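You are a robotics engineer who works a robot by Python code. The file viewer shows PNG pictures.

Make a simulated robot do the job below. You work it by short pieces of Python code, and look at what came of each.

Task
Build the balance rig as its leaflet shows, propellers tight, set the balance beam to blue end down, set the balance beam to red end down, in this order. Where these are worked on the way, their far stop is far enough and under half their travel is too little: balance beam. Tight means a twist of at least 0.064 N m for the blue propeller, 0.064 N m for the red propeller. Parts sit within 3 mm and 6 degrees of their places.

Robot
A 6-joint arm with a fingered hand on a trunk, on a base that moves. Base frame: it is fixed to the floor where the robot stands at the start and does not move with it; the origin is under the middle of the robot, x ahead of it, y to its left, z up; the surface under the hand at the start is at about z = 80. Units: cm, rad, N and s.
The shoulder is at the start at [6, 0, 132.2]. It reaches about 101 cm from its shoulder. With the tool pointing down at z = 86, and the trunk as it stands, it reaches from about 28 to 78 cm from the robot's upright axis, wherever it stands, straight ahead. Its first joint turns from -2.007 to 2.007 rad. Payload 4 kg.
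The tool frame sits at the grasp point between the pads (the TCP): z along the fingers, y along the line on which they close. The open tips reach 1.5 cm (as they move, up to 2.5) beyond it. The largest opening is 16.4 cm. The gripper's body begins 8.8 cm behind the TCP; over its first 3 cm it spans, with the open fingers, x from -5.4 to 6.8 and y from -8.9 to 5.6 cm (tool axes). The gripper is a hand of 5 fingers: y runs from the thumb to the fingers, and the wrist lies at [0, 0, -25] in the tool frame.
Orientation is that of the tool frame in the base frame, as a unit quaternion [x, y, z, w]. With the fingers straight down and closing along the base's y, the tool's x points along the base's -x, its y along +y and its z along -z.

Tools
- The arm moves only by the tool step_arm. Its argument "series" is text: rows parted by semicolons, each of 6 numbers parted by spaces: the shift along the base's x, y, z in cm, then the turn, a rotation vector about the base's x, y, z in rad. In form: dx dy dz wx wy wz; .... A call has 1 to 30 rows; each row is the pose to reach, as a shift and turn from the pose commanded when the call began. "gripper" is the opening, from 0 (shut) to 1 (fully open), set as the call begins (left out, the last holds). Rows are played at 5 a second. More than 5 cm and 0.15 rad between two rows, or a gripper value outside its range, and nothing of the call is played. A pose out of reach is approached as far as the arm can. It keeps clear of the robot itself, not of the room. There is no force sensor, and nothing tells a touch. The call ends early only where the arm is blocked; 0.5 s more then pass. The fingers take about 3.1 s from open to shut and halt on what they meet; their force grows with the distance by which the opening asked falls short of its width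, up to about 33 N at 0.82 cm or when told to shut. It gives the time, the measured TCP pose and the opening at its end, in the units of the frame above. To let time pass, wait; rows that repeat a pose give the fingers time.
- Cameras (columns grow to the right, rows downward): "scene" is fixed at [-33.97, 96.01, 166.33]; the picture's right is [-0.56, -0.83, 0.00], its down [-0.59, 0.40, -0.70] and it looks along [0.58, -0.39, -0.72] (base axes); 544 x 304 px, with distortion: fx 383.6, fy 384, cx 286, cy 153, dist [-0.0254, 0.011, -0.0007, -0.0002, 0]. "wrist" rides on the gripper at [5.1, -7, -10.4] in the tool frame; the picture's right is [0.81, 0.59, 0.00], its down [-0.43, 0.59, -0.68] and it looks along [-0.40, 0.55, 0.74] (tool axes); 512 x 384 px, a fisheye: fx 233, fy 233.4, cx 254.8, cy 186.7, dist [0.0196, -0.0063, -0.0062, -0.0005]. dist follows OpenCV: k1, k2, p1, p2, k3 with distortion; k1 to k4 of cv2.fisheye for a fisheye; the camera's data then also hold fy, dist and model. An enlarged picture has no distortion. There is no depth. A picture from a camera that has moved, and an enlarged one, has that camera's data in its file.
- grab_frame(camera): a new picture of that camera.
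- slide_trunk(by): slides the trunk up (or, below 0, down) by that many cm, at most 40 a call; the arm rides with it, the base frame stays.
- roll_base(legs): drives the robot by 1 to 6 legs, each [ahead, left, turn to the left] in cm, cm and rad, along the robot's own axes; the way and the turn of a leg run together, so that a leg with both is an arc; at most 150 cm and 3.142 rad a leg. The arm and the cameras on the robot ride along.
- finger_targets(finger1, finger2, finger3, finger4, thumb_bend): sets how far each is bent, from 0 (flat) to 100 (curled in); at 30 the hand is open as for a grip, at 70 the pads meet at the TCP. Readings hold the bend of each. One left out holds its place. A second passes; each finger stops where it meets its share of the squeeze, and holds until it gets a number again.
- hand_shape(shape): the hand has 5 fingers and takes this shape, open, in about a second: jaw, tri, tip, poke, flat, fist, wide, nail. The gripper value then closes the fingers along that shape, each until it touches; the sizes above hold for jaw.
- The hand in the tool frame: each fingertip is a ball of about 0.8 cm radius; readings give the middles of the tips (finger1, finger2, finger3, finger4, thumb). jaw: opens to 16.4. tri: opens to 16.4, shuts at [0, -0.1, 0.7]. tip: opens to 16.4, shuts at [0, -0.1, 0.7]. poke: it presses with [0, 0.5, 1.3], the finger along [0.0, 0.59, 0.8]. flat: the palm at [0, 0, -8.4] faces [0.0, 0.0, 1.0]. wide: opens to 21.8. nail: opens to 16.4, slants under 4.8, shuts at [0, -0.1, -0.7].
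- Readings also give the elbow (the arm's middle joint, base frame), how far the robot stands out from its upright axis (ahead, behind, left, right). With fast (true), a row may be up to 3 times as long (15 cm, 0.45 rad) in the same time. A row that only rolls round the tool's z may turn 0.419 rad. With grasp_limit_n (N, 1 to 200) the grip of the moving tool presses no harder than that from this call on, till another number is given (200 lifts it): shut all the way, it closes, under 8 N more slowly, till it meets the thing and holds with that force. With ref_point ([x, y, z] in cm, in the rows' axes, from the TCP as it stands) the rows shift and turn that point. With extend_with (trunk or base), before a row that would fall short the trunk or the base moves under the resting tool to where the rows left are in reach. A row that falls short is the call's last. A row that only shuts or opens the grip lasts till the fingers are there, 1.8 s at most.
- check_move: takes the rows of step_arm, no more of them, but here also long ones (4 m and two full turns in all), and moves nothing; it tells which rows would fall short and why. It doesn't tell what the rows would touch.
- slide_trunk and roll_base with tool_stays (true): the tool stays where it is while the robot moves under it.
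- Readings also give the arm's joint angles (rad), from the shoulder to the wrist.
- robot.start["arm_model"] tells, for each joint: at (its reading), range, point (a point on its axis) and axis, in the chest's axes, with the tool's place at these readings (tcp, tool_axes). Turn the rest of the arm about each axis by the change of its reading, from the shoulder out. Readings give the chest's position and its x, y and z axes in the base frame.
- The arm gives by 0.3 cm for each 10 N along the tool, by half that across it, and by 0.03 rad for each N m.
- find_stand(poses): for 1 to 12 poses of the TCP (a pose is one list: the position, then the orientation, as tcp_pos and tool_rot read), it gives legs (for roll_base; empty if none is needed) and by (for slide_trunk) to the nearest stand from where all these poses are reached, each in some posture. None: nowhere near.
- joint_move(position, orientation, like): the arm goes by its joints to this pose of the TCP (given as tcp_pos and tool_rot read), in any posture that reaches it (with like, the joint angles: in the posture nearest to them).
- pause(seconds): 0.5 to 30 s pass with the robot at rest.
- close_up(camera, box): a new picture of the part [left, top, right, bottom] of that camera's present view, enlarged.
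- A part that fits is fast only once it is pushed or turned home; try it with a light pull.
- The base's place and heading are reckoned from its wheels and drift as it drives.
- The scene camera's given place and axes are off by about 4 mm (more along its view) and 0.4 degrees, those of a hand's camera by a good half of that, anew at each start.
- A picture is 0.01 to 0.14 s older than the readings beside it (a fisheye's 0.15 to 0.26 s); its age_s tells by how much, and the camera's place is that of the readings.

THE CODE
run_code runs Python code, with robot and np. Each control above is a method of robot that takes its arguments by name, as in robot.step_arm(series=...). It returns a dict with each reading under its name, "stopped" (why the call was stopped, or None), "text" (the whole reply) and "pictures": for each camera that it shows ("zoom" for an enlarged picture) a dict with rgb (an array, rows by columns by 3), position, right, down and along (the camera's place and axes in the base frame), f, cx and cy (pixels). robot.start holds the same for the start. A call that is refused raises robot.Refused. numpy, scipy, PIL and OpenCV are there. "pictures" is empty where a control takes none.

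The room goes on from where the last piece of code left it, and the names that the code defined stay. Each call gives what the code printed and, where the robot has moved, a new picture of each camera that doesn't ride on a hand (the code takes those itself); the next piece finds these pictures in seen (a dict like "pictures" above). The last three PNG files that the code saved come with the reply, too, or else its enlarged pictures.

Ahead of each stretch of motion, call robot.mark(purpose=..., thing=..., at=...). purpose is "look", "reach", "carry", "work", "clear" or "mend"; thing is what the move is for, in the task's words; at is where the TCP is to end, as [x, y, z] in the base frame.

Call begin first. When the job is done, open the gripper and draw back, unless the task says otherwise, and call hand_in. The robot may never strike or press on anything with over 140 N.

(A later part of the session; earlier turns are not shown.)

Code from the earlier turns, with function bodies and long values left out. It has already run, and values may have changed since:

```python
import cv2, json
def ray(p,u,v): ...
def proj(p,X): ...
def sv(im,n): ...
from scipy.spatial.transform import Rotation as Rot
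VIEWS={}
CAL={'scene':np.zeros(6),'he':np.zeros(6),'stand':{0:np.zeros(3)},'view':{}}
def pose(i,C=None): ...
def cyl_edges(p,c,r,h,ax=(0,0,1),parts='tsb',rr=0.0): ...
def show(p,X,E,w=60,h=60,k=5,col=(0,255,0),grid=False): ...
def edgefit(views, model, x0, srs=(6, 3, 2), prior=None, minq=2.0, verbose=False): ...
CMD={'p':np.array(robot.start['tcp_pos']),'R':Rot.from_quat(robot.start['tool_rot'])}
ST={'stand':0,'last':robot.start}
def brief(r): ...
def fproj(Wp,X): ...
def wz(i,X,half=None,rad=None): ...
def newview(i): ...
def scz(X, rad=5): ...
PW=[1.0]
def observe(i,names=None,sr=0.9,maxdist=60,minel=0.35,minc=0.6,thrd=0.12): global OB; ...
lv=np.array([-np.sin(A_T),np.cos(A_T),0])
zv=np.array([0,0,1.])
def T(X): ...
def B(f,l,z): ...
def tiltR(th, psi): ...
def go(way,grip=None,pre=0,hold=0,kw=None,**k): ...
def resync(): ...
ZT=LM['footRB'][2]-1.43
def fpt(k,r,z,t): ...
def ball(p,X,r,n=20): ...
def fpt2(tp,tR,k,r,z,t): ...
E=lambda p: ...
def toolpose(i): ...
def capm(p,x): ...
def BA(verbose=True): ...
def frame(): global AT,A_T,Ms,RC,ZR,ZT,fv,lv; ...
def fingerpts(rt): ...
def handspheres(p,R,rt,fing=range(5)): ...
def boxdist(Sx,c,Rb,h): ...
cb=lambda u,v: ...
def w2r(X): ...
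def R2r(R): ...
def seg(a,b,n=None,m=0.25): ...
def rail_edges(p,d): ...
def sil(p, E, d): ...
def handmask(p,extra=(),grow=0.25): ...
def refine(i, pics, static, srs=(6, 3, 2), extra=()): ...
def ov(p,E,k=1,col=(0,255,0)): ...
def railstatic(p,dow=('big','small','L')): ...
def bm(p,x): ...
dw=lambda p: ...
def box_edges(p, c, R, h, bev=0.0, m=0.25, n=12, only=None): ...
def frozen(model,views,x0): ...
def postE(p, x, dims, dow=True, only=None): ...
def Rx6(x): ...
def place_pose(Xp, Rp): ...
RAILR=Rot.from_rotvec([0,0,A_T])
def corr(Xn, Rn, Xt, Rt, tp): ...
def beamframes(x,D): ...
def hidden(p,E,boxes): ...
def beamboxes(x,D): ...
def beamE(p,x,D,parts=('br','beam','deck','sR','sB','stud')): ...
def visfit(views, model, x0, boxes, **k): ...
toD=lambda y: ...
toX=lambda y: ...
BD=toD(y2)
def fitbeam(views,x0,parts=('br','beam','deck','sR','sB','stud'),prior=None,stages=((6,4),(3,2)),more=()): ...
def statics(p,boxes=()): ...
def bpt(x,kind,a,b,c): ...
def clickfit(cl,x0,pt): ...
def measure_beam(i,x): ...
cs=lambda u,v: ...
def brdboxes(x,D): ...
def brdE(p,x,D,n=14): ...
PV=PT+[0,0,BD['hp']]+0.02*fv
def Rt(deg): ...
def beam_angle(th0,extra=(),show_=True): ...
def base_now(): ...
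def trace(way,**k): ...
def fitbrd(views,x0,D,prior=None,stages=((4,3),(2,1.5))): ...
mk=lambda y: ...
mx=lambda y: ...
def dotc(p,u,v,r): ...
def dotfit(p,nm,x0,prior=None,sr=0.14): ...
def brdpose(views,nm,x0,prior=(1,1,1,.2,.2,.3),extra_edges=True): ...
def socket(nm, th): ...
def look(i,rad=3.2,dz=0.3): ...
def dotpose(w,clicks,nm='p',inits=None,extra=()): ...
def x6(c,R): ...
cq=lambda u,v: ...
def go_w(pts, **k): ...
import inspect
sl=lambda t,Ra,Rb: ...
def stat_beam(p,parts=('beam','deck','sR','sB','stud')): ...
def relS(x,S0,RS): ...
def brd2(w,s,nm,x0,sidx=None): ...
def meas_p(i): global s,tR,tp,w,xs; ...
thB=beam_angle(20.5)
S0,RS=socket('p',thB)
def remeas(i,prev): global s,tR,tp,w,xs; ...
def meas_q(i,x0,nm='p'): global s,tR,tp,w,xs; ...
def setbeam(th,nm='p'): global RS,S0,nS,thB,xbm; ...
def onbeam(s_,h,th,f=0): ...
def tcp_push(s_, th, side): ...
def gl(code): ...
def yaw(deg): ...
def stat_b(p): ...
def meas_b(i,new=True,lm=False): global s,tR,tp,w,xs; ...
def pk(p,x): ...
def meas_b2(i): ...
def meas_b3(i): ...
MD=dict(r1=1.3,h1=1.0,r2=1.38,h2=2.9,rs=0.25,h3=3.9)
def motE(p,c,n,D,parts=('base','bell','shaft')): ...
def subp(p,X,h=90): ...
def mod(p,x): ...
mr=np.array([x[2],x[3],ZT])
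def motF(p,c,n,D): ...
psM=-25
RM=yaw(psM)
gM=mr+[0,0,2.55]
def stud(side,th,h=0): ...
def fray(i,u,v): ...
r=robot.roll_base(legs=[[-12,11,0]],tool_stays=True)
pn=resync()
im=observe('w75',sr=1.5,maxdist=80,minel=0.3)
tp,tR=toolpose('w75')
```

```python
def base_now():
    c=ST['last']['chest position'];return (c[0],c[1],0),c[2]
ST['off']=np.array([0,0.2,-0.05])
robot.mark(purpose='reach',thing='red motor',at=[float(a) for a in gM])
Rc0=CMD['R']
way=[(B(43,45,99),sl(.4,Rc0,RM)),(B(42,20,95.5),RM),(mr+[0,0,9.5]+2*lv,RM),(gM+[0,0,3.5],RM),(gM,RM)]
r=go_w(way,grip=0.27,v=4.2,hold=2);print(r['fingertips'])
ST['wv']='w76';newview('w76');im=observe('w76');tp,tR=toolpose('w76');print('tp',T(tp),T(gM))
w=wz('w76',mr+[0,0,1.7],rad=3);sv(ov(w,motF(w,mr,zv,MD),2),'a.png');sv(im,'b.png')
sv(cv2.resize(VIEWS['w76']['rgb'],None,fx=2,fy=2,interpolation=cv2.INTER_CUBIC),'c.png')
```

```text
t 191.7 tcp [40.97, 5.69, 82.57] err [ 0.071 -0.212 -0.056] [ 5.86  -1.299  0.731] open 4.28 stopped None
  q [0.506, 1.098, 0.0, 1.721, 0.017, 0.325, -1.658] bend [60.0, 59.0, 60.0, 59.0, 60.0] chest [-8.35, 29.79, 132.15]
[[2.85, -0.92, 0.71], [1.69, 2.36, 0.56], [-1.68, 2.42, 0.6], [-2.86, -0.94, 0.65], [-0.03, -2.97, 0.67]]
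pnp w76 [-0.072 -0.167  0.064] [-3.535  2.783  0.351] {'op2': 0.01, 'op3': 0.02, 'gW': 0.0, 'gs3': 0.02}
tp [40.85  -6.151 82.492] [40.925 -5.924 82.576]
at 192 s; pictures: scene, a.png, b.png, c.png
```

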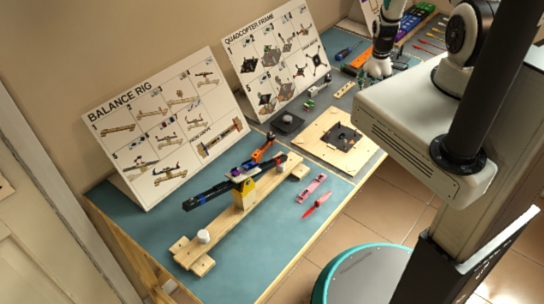

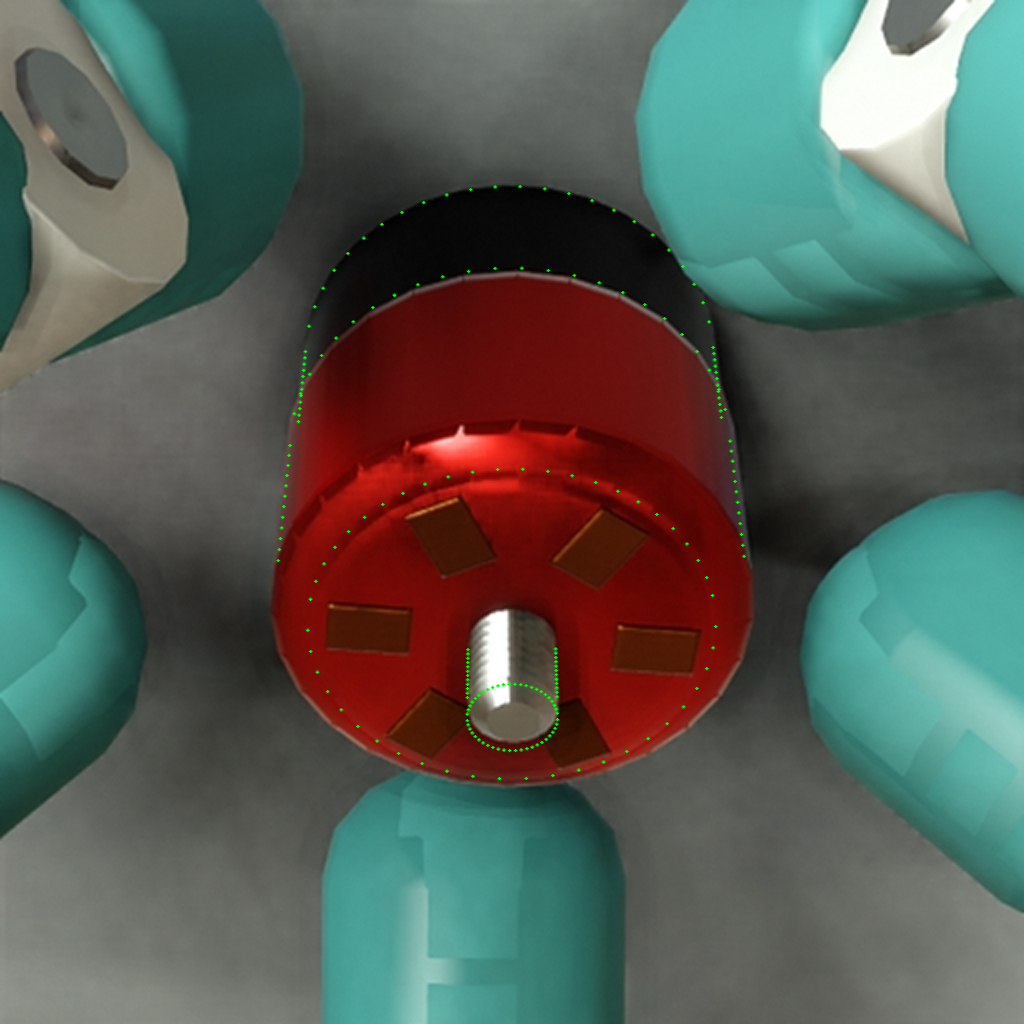

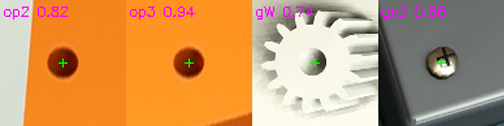

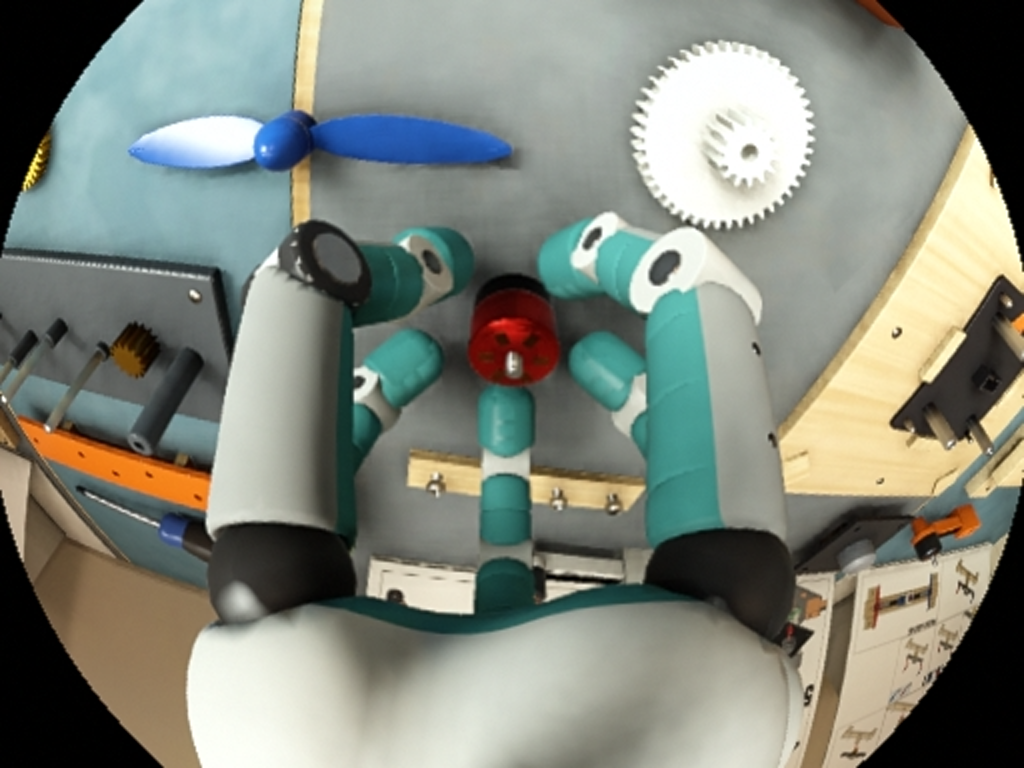

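```python
c_,_=fproj(dict(zip(('position','right','down','along'),(pose('w76')[0],*pose('w76')[1].T))),mr+[0,0,3.0])
zq=robot.close_up(camera='wrist',box=[float(round(a)) for a in(c_[0]-16,c_[1]-16,c_[0]+16,c_[1]+16)])['pictures']['zoom'];sv(cv2.resize(zq['rgb'],None,fx=2,fy=2,interpolation=cv2.INTER_CUBIC),'a.png')
w=handmask(wz('w76',mr+[0,0,1.7],rad=2.4),grow=0.05)
def mod(p,x): return motE(p,np.array([x[0],x[1],ZT]),zv,dict(MD,r1=x[2],h1=x[3],r2=x[4]),('base','bell'))
x=edgefit([w],mod,[*mr[:2],MD['r1'],MD['h1'],MD['r2']],srs=(2,1.5,1),verbose=True,prior=[.1,.1,.03,.1,.03])
mr=np.array([x[0],x[1],ZT]);MD.update(r1=x[2],h1=x[3],r2=x[4]);print(T(mr),MD)
def patches(p,c,Rm,D,col):
    # centres of the six brown patches on the bell's top
    n=Rm.apply([0,0,1]);top=c+n*D['h2'];a=np.radians(np.arange(0,360,2.));rr=np.linspace(.6,1.0,5)
    P=top+(np.cos(a)[:,None,None]*Rm.apply([1,0,0])+np.sin(a)[:,None,None]*Rm.apply([0,1,0]))*rr[None,:,None]
    return P
sv(ov(w,mod(w,x),2),'b.png')
wb=wz('w76',B(36,-13,ZT+1),rad=3);sv(cv2.resize(wb['rgb'],None,fx=2,fy=2,interpolation=cv2.INTER_CUBIC),'c.png');WBP1=wb;WBP1b=wz('w76',B(36,-13,ZT+1),rad=8)
```

```text
fit [40.912  6.117  1.358  1.029  1.392] rms 0.38
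[40.942 -5.914 80.026] {'r1': np.float64(1.3579860358506735), 'h1': np.float64(1.02884553869667), 'r2': np.float64(1.392197852925999), 'h2': 2.68, 'rs': 0.25, 'h3': 3.4}
at 192 s; pictures: a.png, b.png, c.png
```

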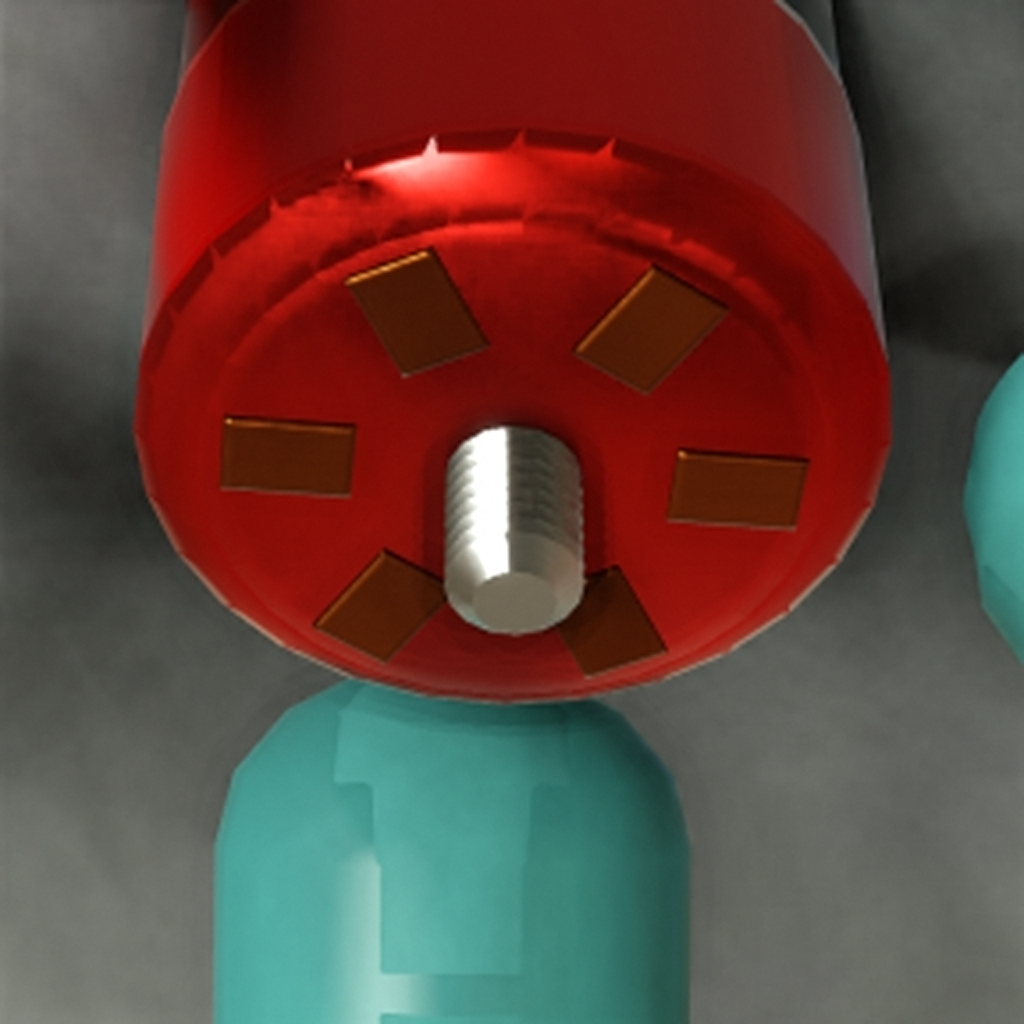

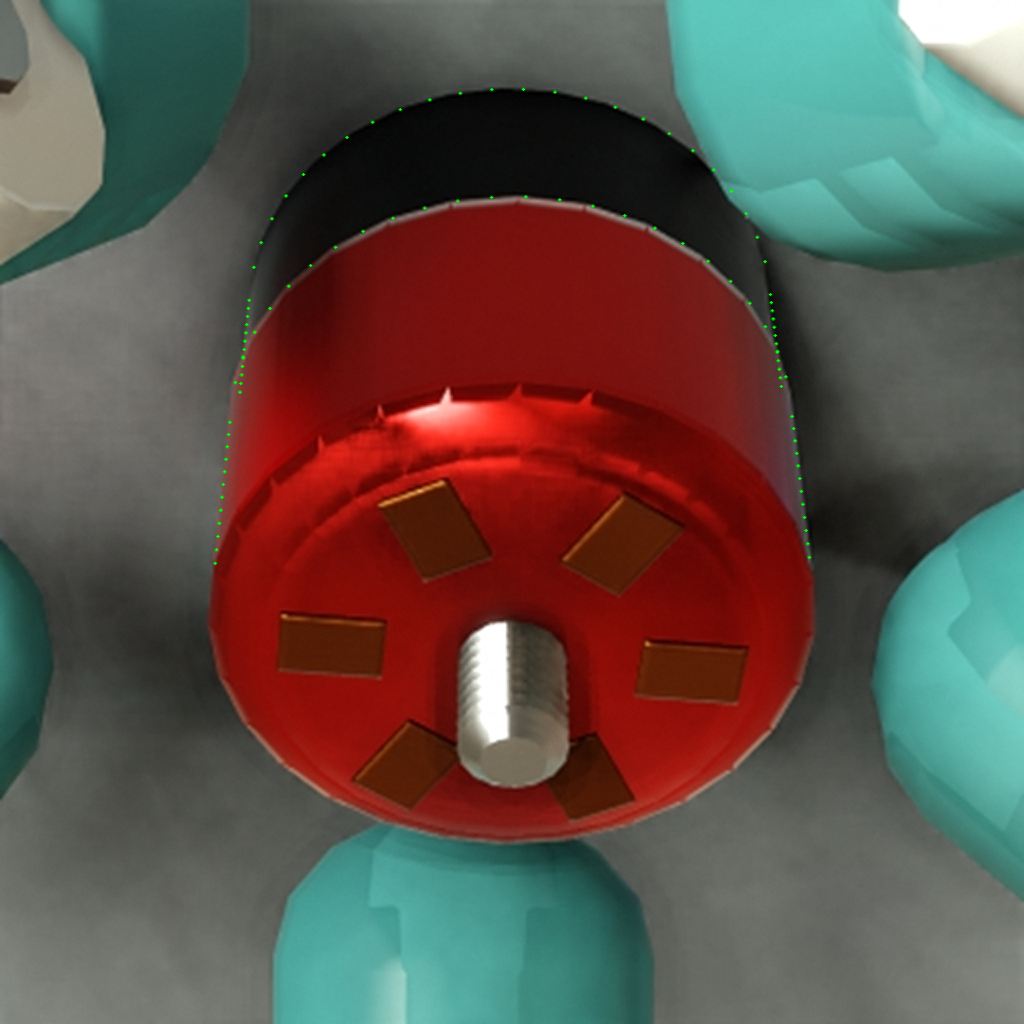

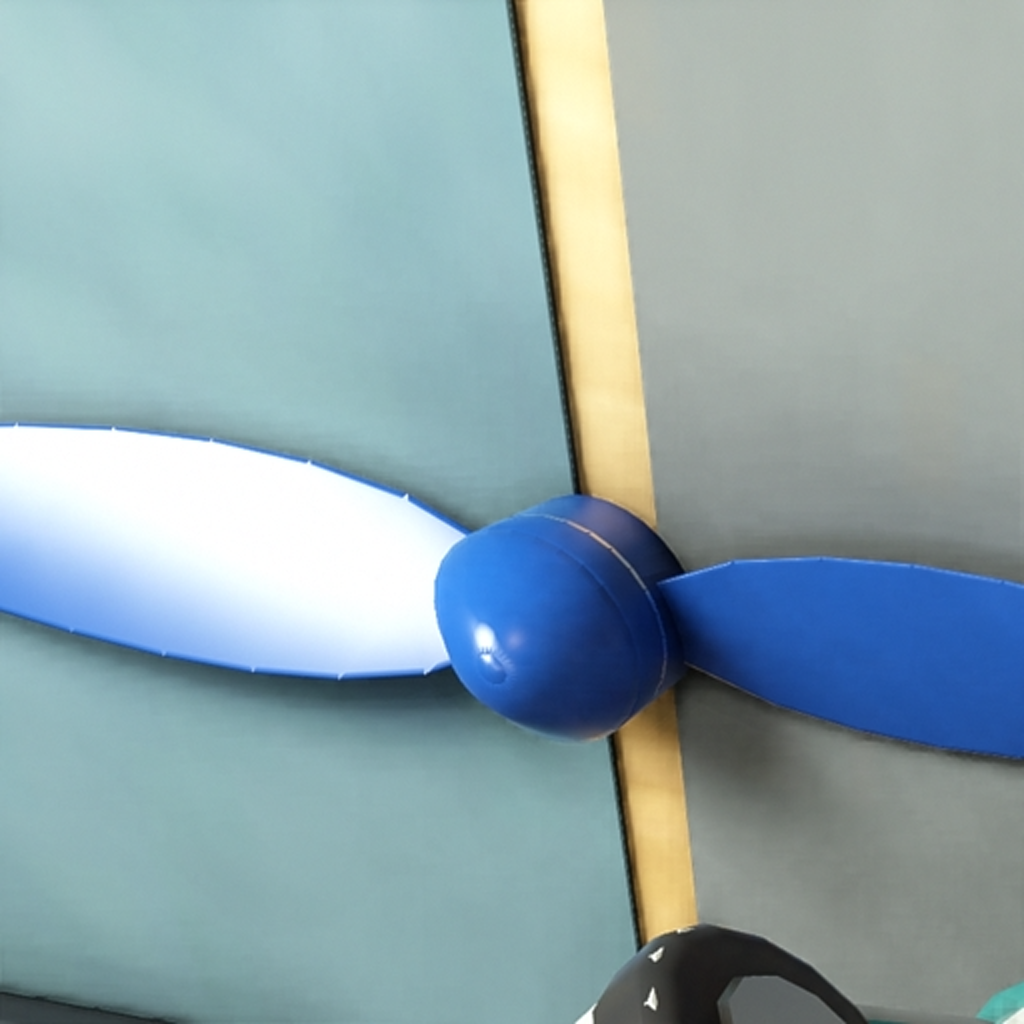

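```python
MD.update(pa=0.57,pb=1.07,pw=0.16,pz=2.69)
def patchE(x,D):
    R=Rx6(x);E=[];t=np.linspace(.15,.85,5)[:,None]
    for k in range(6):
        Rk=R*Rot.from_rotvec([0,0,k*np.pi/3]);C=np.array([[D['pa'],-D['pw'],D['pz']],[D['pb'],-D['pw'],D['pz']],[D['pb'],D['pw'],D['pz']],[D['pa'],D['pw'],D['pz']]])
        for j in range(4): E.append(x[:3]+Rk.apply(C[j]+t*(C[(j+1)%4]-C[j])))
    return E
def motM(p,x,D=None,pat=True):
    D=D or MD;n=Rx6(x).apply([0,0,1]);return motE(p,x[:3],n,D)+(patchE(x,D) if pat else [])
def patch_yaw(p,x,D=None):
    D=D or MD;im=p['rgb'].astype(float);best=None;g=im[...,1]/(im.sum(2)+20)*0-np.abs(im[...,1]/(im[...,0]+5)-0.38)-np.abs(im[...,2]/(im[...,0]+5)-0.1)
    for a in np.radians(np.arange(0,60,1.5)):
        y=np.r_[x[:5],a];P=np.array([y[:3]+(Rx6(y)*Rot.from_rotvec([0,0,k*np.pi/3])).apply([r_,t_,D['pz']]) for k in range(6) for r_ in(.68,.82,.96) for t_ in(-.12,0,.12)]);U=np.clip(proj(p,P).round().astype(int),0,511)
        sc=np.clip(g[U[:,1],U[:,0]],-.3,0).sum()
        if best is None or sc>best[0]: best=(sc,a)
    return best[1]
x=np.r_[mr,0,0,0];x[5]=patch_yaw(w,x)
def mod(p,y): return patchE(np.r_[mr,0,0,y[0]],dict(MD,pa=y[1],pb=y[2],pw=y[3],pz=y[4]))
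y=edgefit([w],mod,[x[5],.57,1.07,.16,2.69],srs=(2,1,1),verbose=True);MD.update(pa=y[1],pb=y[2],pw=y[3],pz=y[4]);x[5]=y[0];xr0=x.copy()
sv(ov(w,motM(w,x),2),'a.png')
gM=mr+[0,0,2.5];ST['off']=tp-CMD['p']
r=go_w([(gM,None)],nmin=2)
r=robot.step_arm(series='0 0 0 0 0 0;0 0 0 0 0 0',gripper=0.0,grasp_limit_n=25);brief(r);print(r['fingertips'])
ST['wv']='w77';newview('w77');im=observe('w77');tp,tR=toolpose('w77');print('tp',T(tp),T(gM))
w=handmask(wz('w77',mr+[0,0,1.7],rad=2.4),grow=0.05)
xm=edgefit([w],motM,x,srs=(5,3,1.5,1),verbose=True,prior=[.3,.3,.1,.05,.05,.3]);print(T(xm[:3]),'inhand',tR.inv().apply(xm[:3]-tp))
sv(ov(w,motM(w,xm),2),'b.png')
```

```text
fit [0.938 0.576 1.06  0.173 2.716] rms 0.27
t 192.4 tcp [41.05, 6.1, 82.79] err [ 0.132 -0.055  0.13 ] [ 5.86  -1.299  0.731] open 4.28 stopped None
  q [0.503, 1.094, 0.0, 1.726, 0.017, 0.323, -1.655] bend [60.0, 59.0, 60.0, 59.0, 60.0] chest [-8.35, 29.79, 132.15]
t 193.9 tcp [41.03, 6.11, 82.74] err [ 0.112 -0.045  0.08 ] [6.293 0.654 0.731] open 2.25 stopped None
  q [0.503, 1.094, 0.0, 1.724, 0.017, 0.323, -1.655] bend [66.0, 65.0, 65.0, 65.0, 65.0] chest [-8.34, 29.79, 132.14]
[[1.68, -0.5, 0.61], [1.06, 1.55, 0.62], [-1.21, 1.57, 0.69], [-1.66, -0.5, 0.56], [0.01, -1.76, 0.53]]
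pnp w77 [-0.057  0.052  0.107] [0.393 1.035 0.478] {'gs': 0.05, 'op2': 0.01, 'op3': 0.02, 'gW': 0.01, 'gs3': 0.01}
tp [40.984 -5.793 82.615] [40.942 -5.914 82.526]
fit [41.138  6.216 80.061  0.097 -0.085  0.869] rms 0.31
[41.187 -5.884 80.061] inhand [-0.224  0.058  2.553]
at 194 s; pictures: scene, a.png, b.png
```

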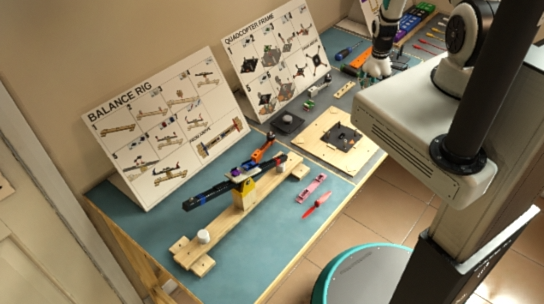

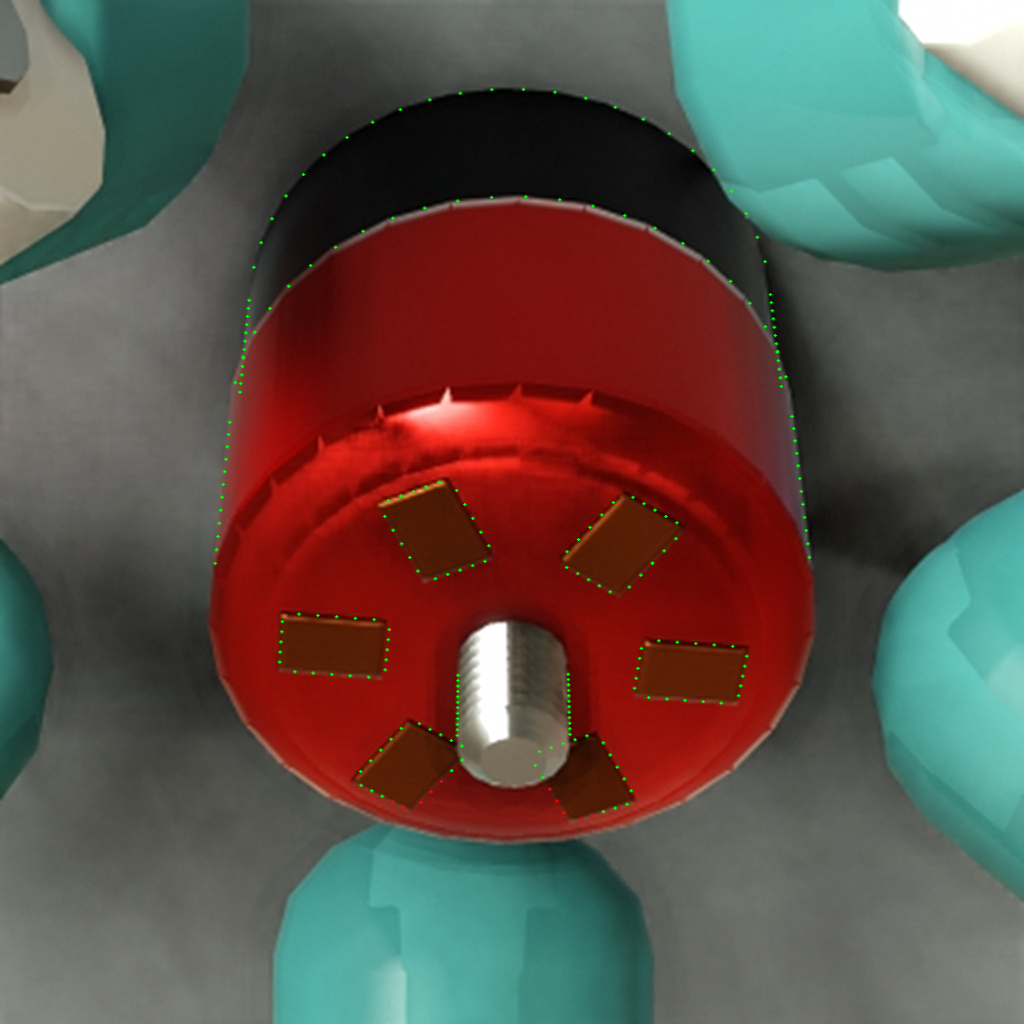

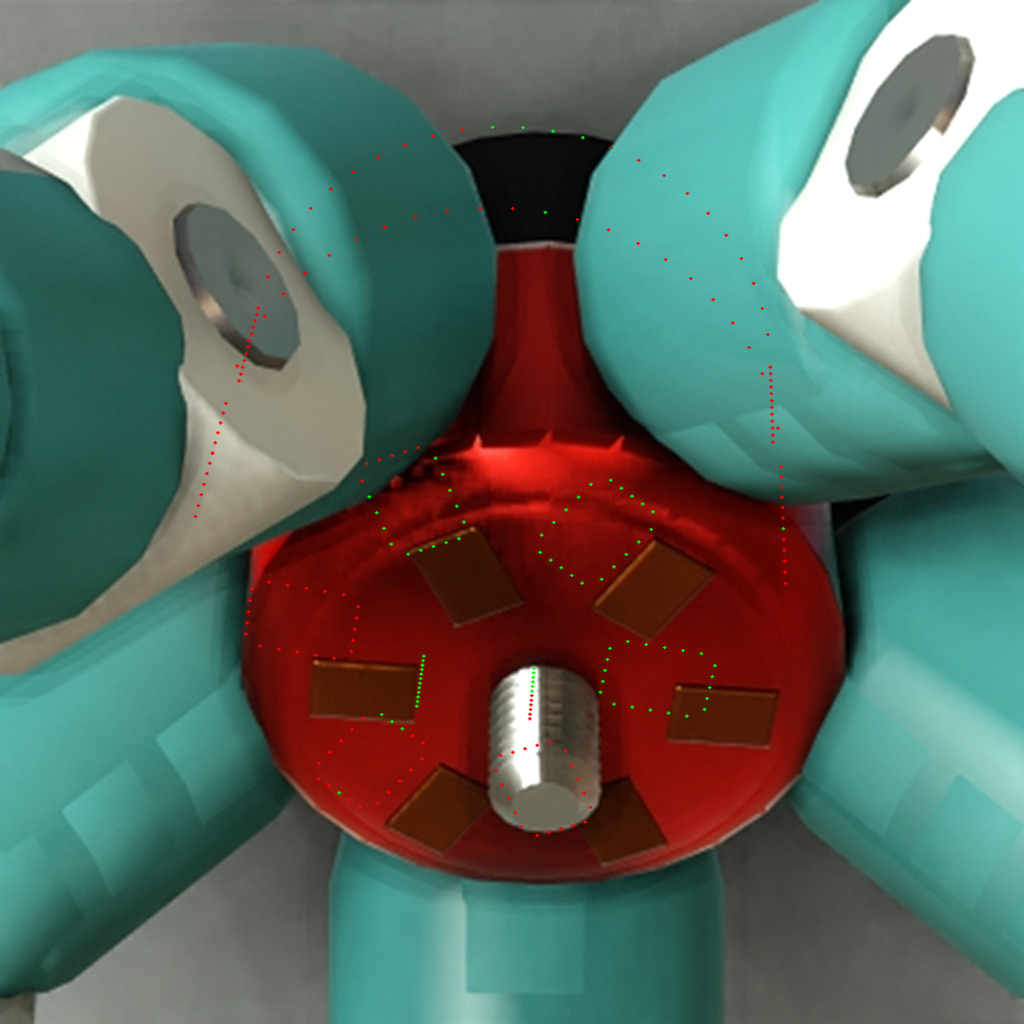

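```python
def motfit(w,x0,others=(),prior=(.3,.3,.3,.03,.03,.3),yawsearch=False,sr=0.5):
    im=w['rgb'].astype(float);g=np.clip(-np.abs(im[...,1]/(im[...,0]+5)-0.38)-np.abs(im[...,2]/(im[...,0]+5)-0.1),-.3,0);g=cv2.GaussianBlur(g,(0,0),1.5)
    sc=w['f']/((x0[:3]-w['position'])@w['along']);best=None;Rr=int(sr*sc)
    for a in (np.radians(np.arange(0,60,2.)) if yawsearch else x0[5]+np.radians([-6,-3,0,3,6])):
        y=np.r_[x0[:5],a];P=np.array([y[:3]+(Rx6(y)*Rot.from_rotvec([0,0,k*np.pi/3])).apply([r_,t_,MD['pz']]) for k in range(6) for r_ in(.64,.82,1.0) for t_ in(-.13,0,.13)]);U=proj(w,P)
        d=np.stack(np.meshgrid(np.arange(-Rr,Rr+1,2),np.arange(-Rr,Rr+1,2)),-1).reshape(-1,2);Q=np.clip((U[None]+d[:,None]).round().astype(int),0,511);s_=g[Q[...,1],Q[...,0]].sum(1);j=s_.argmax()
        if best is None or s_[j]>best[0]: best=(s_[j],a,d[j])
    x=np.r_[x0[:5],best[1]];top=x[:3]+Rx6(x).apply([0,0,MD['pz']]);n=Rx6(x).apply([0,0,1]);u=proj(w,top)+best[2];d=ray(w,*u);x[:3]+=w['position']+d*((top-w['position'])@n)/(d@n)-top
    q=dict(w);m=w.get('mask',np.ones(im.shape[:2],bool)).astype(np.uint8).copy()
    hsv=im[...,1]>im[...,0]*1.35+8;teal=hsv&(im[...,1]>im[...,2]*0.95);m=(~(cv2.dilate(teal.astype(np.uint8),np.ones((9,9),np.uint8))>0)).astype(np.uint8)
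    keep=np.zeros_like(m);cv2.fillConvexPoly(keep,cv2.convexHull(np.vstack([proj(w,e) for e in patchE(x,MD)]).astype(np.int32)),1);keep=cv2.dilate(keep,np.ones((15,15),np.uint8))
    base=w.get('mask',np.ones(m.shape,bool));base=cv2.dilate(base.astype(np.uint8),np.ones((13,13),np.uint8))
    q['mask']=((m>0)&(base>0))|(keep>0)
    x=edgefit([q]+list(others),lambda p,y:motM(p,y,pat=p is q),x,srs=(1.5,1,1),prior=prior,verbose=True)
    return x,q
xm,q=motfit(w,x,prior=(.3,.3,.1,.02,.02,.3));print(T(xm[:3]),'inhand',tR.inv().apply(xm[:3]-tp),tR.inv().apply(Rx6(xm).apply([0,0,1])))
sv(ov(q,motM(q,xm),2),'b.png')
```

```text
fit [40.987  6.31  80.096 -0.01   0.006  0.933] rms 0.22
[41.069 -5.751 80.096] inhand [-0.047  0.08   2.52 ] [ 0.003  0.015 -1.   ]
at 194 s; pictures: b.png
```

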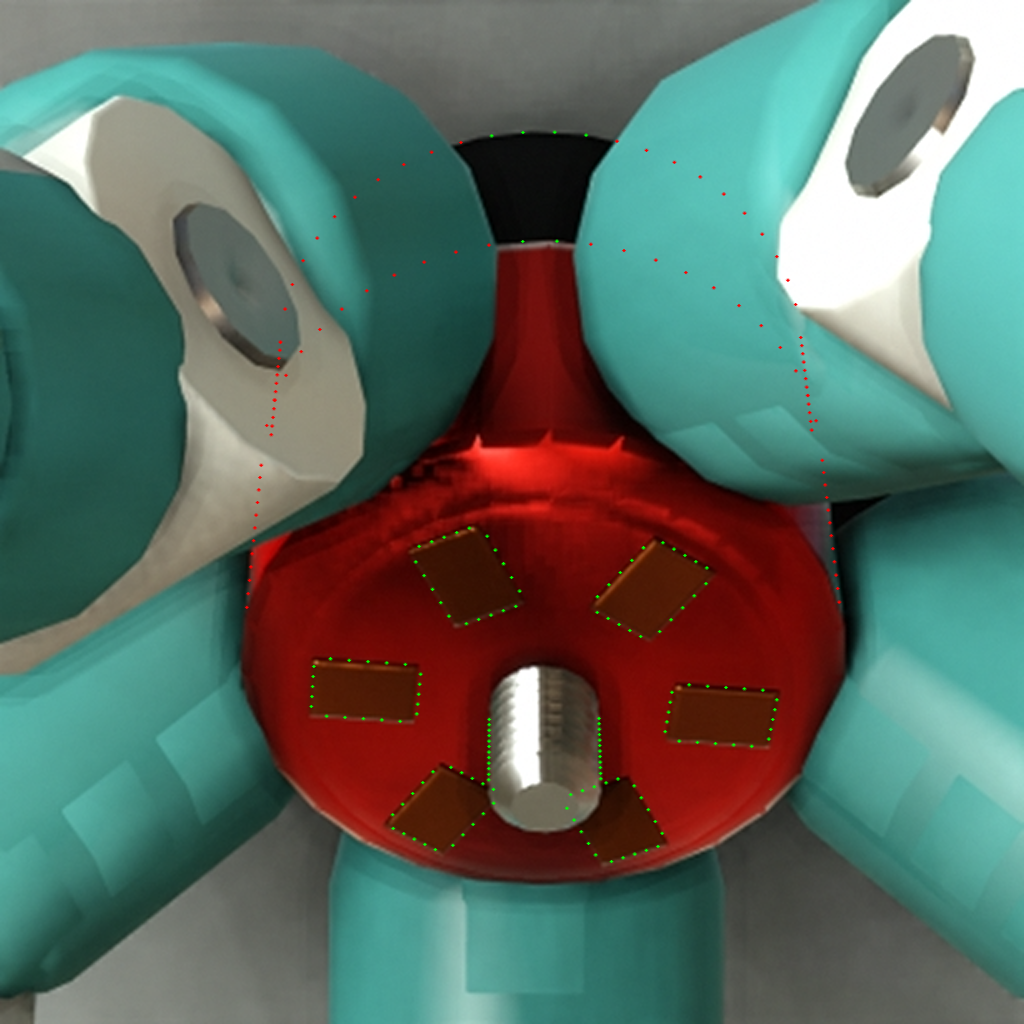

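```python
INP=tR.inv().apply(xm[:3]-tp);INR=tR.inv()*Rx6(xm)
setbeam(beam_angle(-19.8,show_=False),'b')
def endE(p,th,side,sl_,d=np.zeros(3),bl=None,sr=0.4,sh=0.8,stud_=True):
    R=(Rt(th)*RAILR);Rm=R.as_matrix();bl=bl or BD['bl'];c=PV+d+R.apply([0,side*(bl-3),0])
    E=box_edges(p,c,Rm,[BD['bw'],3,BD['bh']],only='sil',n=14,m=0.12)
    E=[e for e in E if abs((e.mean(0)-c)@Rm[:,1]*side+3)>0.2]
    if stud_:
        b=PV+d+R.apply([0,side*sl_,BD['bh']]);E+=cyl_edges(p,b,sr,sh-0.15,Rm[:,2],parts='s')
    return E
for side in(-1,1):
    s=scz(stud(side,thB),2.2)
    y=edgefit([s],lambda p,y:endE(p,thB,side,y[2],y[0]*p['right']+y[1]*p['down'],sr=y[3]),[0,0,16.78,.4],srs=(3,2,1.5),verbose=True)
    d=y[0]*s['right']+y[1]*s['down'];n=RS.apply([0,0,1]);b=onbeam(side*y[2],BD['bh'],thB)+d
    sv(show(s,stud(side,thB),endE(s,thB,side,y[2],d,sr=y[3])+cyl_edges(s,b,y[3],0.8,n,parts='b')+cyl_edges(s,b,0.28,0.8,n,parts='tT'),w=55,h=55,k=9),'a.png' if side<0 else 'b.png')
```

```text
beam angle -19.824715242438113
fit [-0.014  0.032 16.778  0.399] rms 0.56
fit [ 0.024 -0.055 16.778  0.41 ] rms 0.52
at 194 s; pictures: a.png, b.png
```

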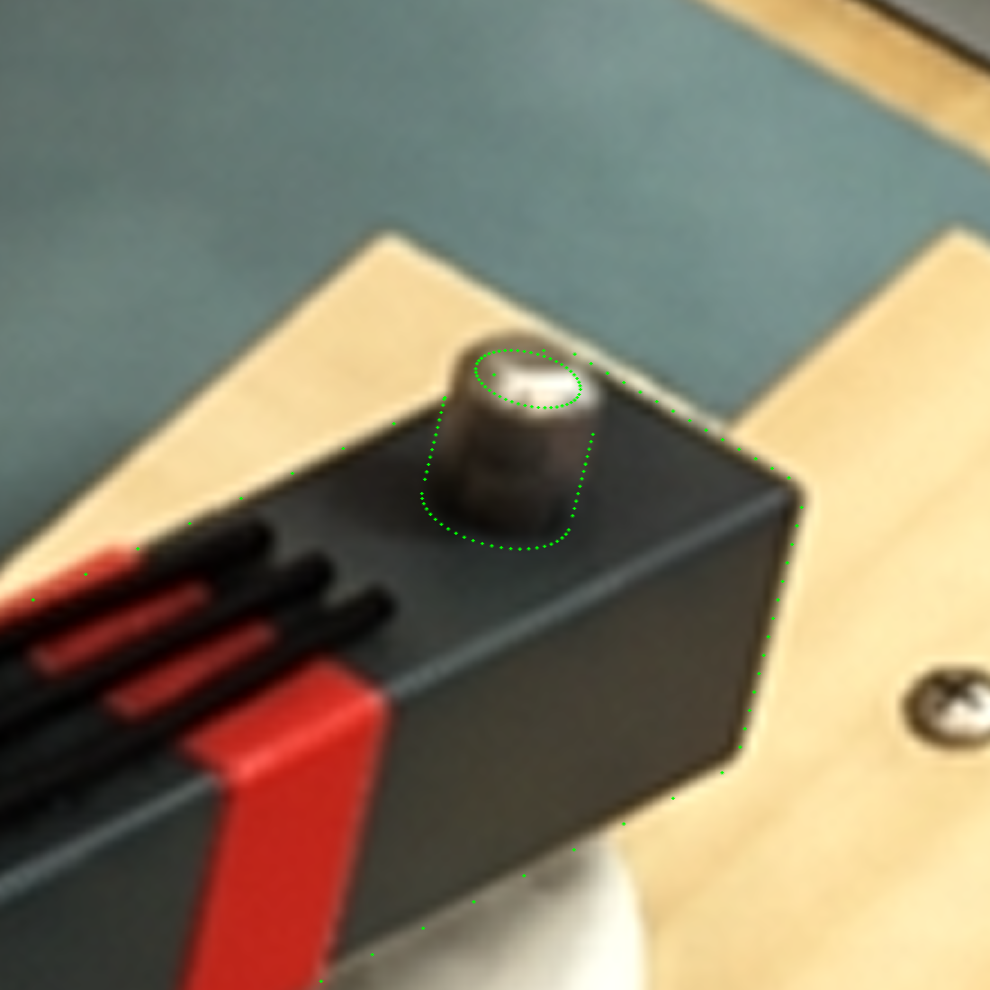

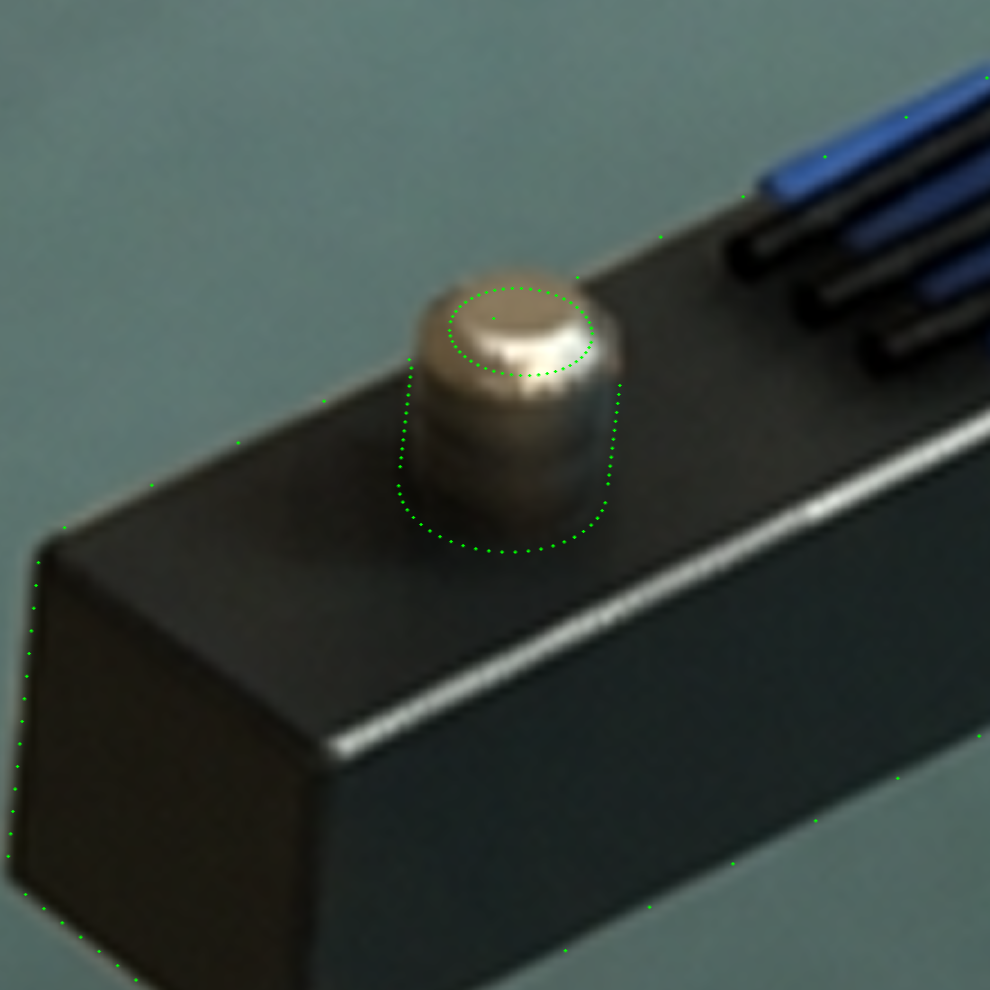

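```python
SR=stud(-1,thB);RS=Rt(thB)*RAILR;nS=RS.apply([0,0,1])
def axis_place(Xp,n,psi,th):
    R=tiltR(th,psi);a=(R*INR).apply([0,0,1]);R=Rot.from_rotvec(np.cross(a,n))*R
    return np.asarray(Xp)-R.apply(INP),R
ph,Rh=axis_place(SR+nS*1.55,nS,psM,thB)
ST['off']=np.array([0,0.2,-0.05]);Rc0=CMD['R']
robot.mark(purpose='carry',thing='red motor',at=[float(a) for a in ph])
way=[(tp+[0,0,5],Rc0),(B(41.5,3,93),Rc0),(B(43,30,95),sl(.7,Rc0,Rh)),(ph+nS*2.5,Rh),(ph,Rh)]
trace([(p-ST['off'],R) for p,R in way],v=4.0,rnd=2.5)
r=go_w(way,v=4.0,rnd=2.5,hold=2);print(r['fingertips'])
ST['wv']='w78';newview('w78');im=observe('w78');tp,tR=toolpose('w78');print('tp',T(tp),T(ph))
x0=x6(tp+tR.apply(INP),tR*INR);w=handmask(wz('w78',x0[:3]+nS*1.2,rad=3.0),grow=.05)
xm,q=motfit(w,x0,prior=(.3,.3,.3,.02,.02,.3));print('inhand',tR.inv().apply(xm[:3]-tp),INP,tR.inv().apply(Rx6(xm).apply([0,0,1])))
sv(ov(q,motM(q,xm)+endE(q,thB,-1,16.78),2),'a.png');s=scz(SR+nS*1.5,3);sv(ov(s,motM(s,xm,pat=False)+endE(s,thB,-1,16.78),2),'b.png')
sv(cv2.resize(VIEWS['w78']['rgb'],None,fx=2,fy=2,interpolation=cv2.INTER_CUBIC),'c.png')
```

```text
1 [41.  -5.9 83.2] [ 0.496  1.079  1.744 -0.007  0.318 -1.623] 0.0
2 [40.9 -5.9 84.8] [ 0.496  1.038  1.77  -0.007  0.334 -1.624] 0.0
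3 [41.  -5.5 87.3] [ 0.489  0.972  1.816 -0.006  0.354 -1.618] 0.0
4 [41.1 -2.9 89.5] [ 0.449  0.894  1.901 -0.006  0.347 -1.577] 0.0
5 [41.3  0.4 91.6] [ 0.392  0.817  1.991 -0.007  0.334 -1.52 ] 0.0
6 [41.5  3.9 93. ] [ 0.331  0.757  2.063  0.024  0.328 -1.488] 0.0
7 [41.7  7.8 93.4] [ 0.271  0.73   2.114  0.118  0.324 -1.517] 0.0
8 [41.9 11.7 93.7] [ 0.206  0.708  2.157  0.226  0.322 -1.556] 0.0
9 [42.1 15.5 94. ] [ 0.137  0.69   2.194  0.343  0.322 -1.6  ] 0.0
10 [42.4 19.4 94.3] [ 0.064  0.675  2.225  0.465  0.326 -1.645] 0.0
11 [42.6 23.3 94.6] [-0.012  0.664  2.248  0.589  0.333 -1.69 ] 0.0
12 [42.8 27.2 94.9] [-0.091  0.656  2.264  0.713  0.343 -1.73 ] 0.0
13 [42.9 31.1 94.9] [-0.171  0.658  2.274  0.847  0.351 -1.782] 0.0
14 [42.8 35.  94.5] [-0.252  0.674  2.277  1.004  0.357 -1.857] 0.0
15 [42.7 38.6 94.1] [-0.33   0.694  2.273  1.151  0.367 -1.924] 0.0
16 [42.7 40.9 93.3] [-0.379  0.727  2.259  1.261  0.37  -1.987] 0.0
17 [42.7 41.7 92. ] [-0.399  0.765  2.241  1.337  0.365 -2.046] 0.0
18 [42.7 41.9 91.5] [-0.405  0.781  2.234  1.364  0.362 -2.07 ] 0.0
every row is in reach
fingertips at the last pose, as now bent (base frame): [[27.0, 52.8, 91.2], [28.5, 54.4, 91.7], [30.5, 53.5, 91.1], [30.1, 51.5, 90.4], [28.0, 51.2, 90.5]]
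t 198.8 tcp [28.98, 52.55, 91.92] err [0.16  0.129 0.394] [ 6.881  1.569 -5.485] open 2.22 stopped None
  q [-0.391, 0.766, 0.0, 2.244, 1.361, 0.372, -2.077] bend [66.0, 65.0, 65.0, 65.0, 65.0] chest [-8.47, 30.05, 132.22]
[[1.68, -0.5, 0.61], [1.06, 1.55, 0.62], [-1.21, 1.57, 0.69], [-1.66, -0.5, 0.56], [0.01, -1.76, 0.53]]
pnp w78 [-0.077  0.103 -0.068] [-0.964 -1.582 -0.257] {'bp1': 0.01, 'jsB': 0.02, 'bp2': 0.0, 'footLF': 0.0, 'railR': 0.01, 'jsL': 0.02}
tp [42.764 42.359 91.826] [42.742 42.103 91.476]
fit [28.579 53.752 89.597  0.343  0.105  0.923] rms 0.19
inhand [-0.006  0.068  2.403] [-0.047  0.08   2.52 ] [-0.006  0.011 -1.   ]
at 199 s; pictures: scene, a.png, b.png, c.png
```

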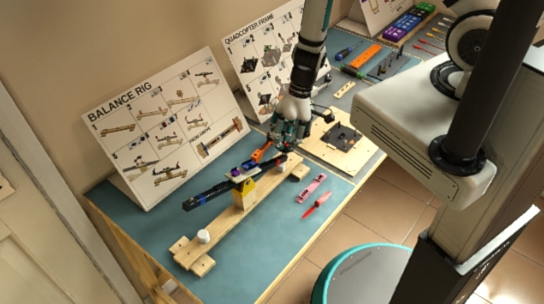

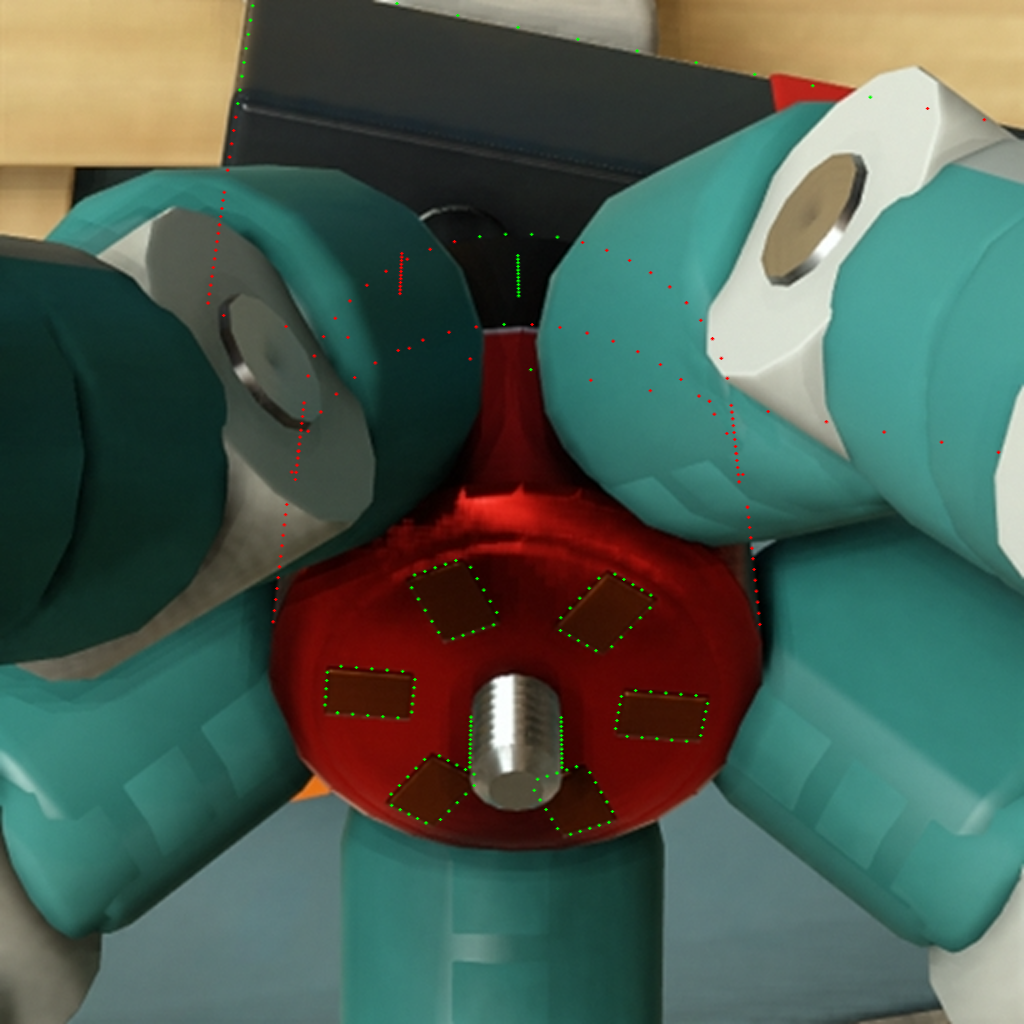

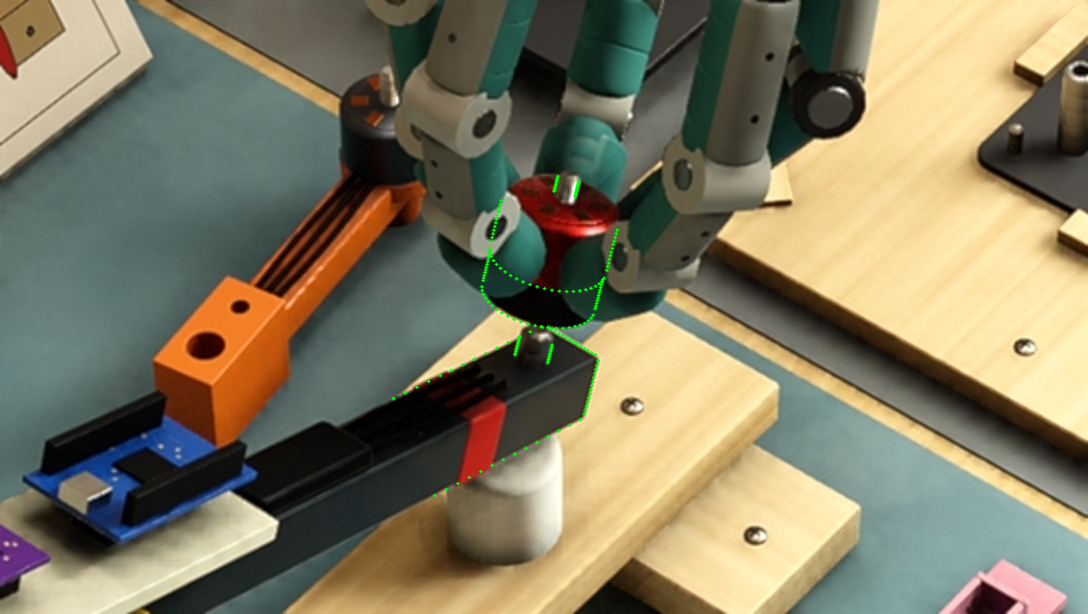

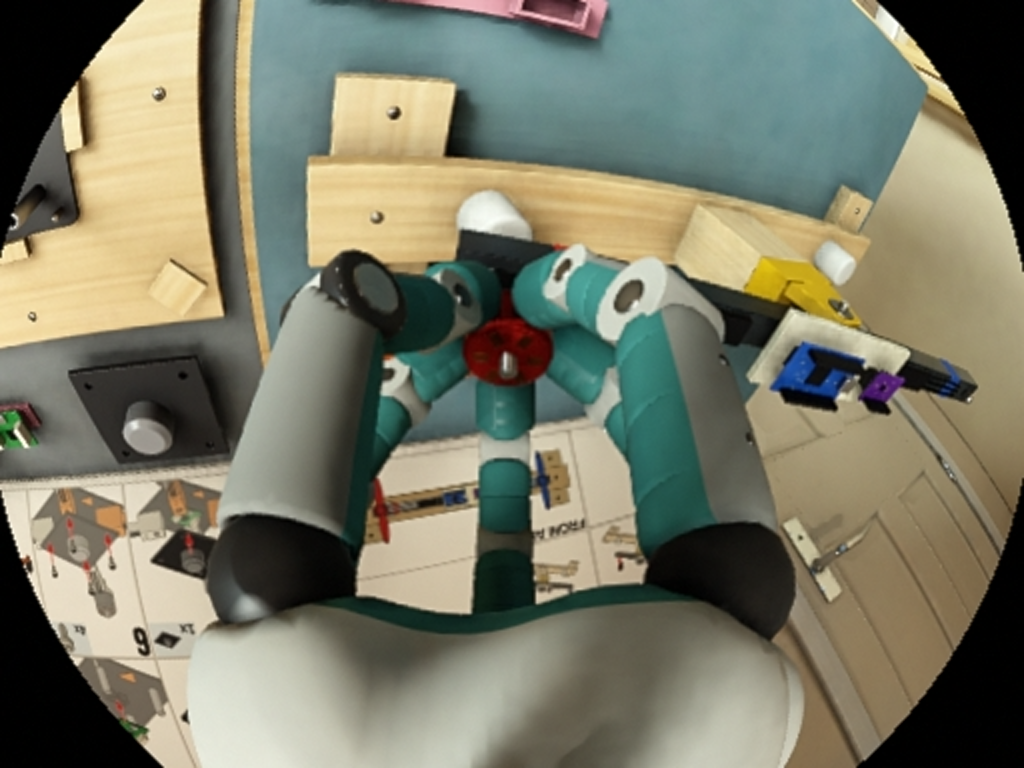

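```python
def shifted(p,d):
    q=dict(p);q['position']=np.array(p['position'])-d;return q
def lock(p,side,th,occ,stud_=False):
    # shift the view sideways so that the beam's end lies on its model
    p=handmask(dict(p),extra=occ,grow=0.05)
    y=edgefit([p],lambda p,y:endE(p,th,side,16.78,y[0]*p['right']+y[1]*p['down'],stud_=stud_),[0,0],srs=(3,2,1.2),prior=[.15,.15])
    print(' lock',y.round(3));return y[0]*p['right']+y[1]*p['down']
def relmot(i,side,new=True,lm=True):
    global tp,tR,xm,w,s
    ST['wv']=i
    if new: newview(i)
    if lm: observe(i)
    tp,tR=toolpose(i);x0=x6(tp+tR.apply(INP),tR*INR);SR=stud(side,thB);RS=Rt(thB)*RAILR;n=RS.apply([0,0,1])
    occ=[np.r_[x0[:3]+n*h,1.5] for h in(0.6,1.4,2.2)]
    w0=wz(i,SR+n*0.3,rad=3.6);d=lock(w0,side,thB,occ)
    w=shifted(handmask(wz(i,x0[:3]+n*1.6,rad=2.5),grow=.05),d)
    s0=scz(SR+n*1.5,2.5);s=handmask(shifted(s0,lock(s0,side,thB,occ)),grow=-0.1)
    x0[:3]-=d;xm,q=motfit(w,x0,others=[s],prior=(.3,.3,.3,.015,.015,.3))
    rel=RS.inv().apply(xm[:3]-SR);ax=RS.inv().apply(Rx6(xm).apply([0,0,1]));print('rel',rel,'axis',ax,'inhand',tR.inv().apply(xm[:3]+d-tp))
    w1=shifted(w0,d);sv(np.hstack([ov(w1,motM(w1,xm)+endE(w1,thB,side,16.78),1.8),ov(q,motM(q,xm),1.8)]),'a.png');sv(show(s,SR+n*1.5,motM(s,xm,pat=False)+endE(s,thB,side,16.78),w=80,h=80,k=6),'b.png')
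    return rel,ax
rel,ax=relmot('w78',-1,new=False,lm=False)
```

```text
lock [-0.05   0.001]
 lock [-0.015  0.016]
fit [28.574 53.792 89.603  0.34   0.101  0.923] rms 0.25
rel [-0.005  0.426  1.902] axis [-0.001 -0.009  1.   ] inhand [-0.025  0.073  2.41 ]
at 199 s; pictures: a.png, b.png
```

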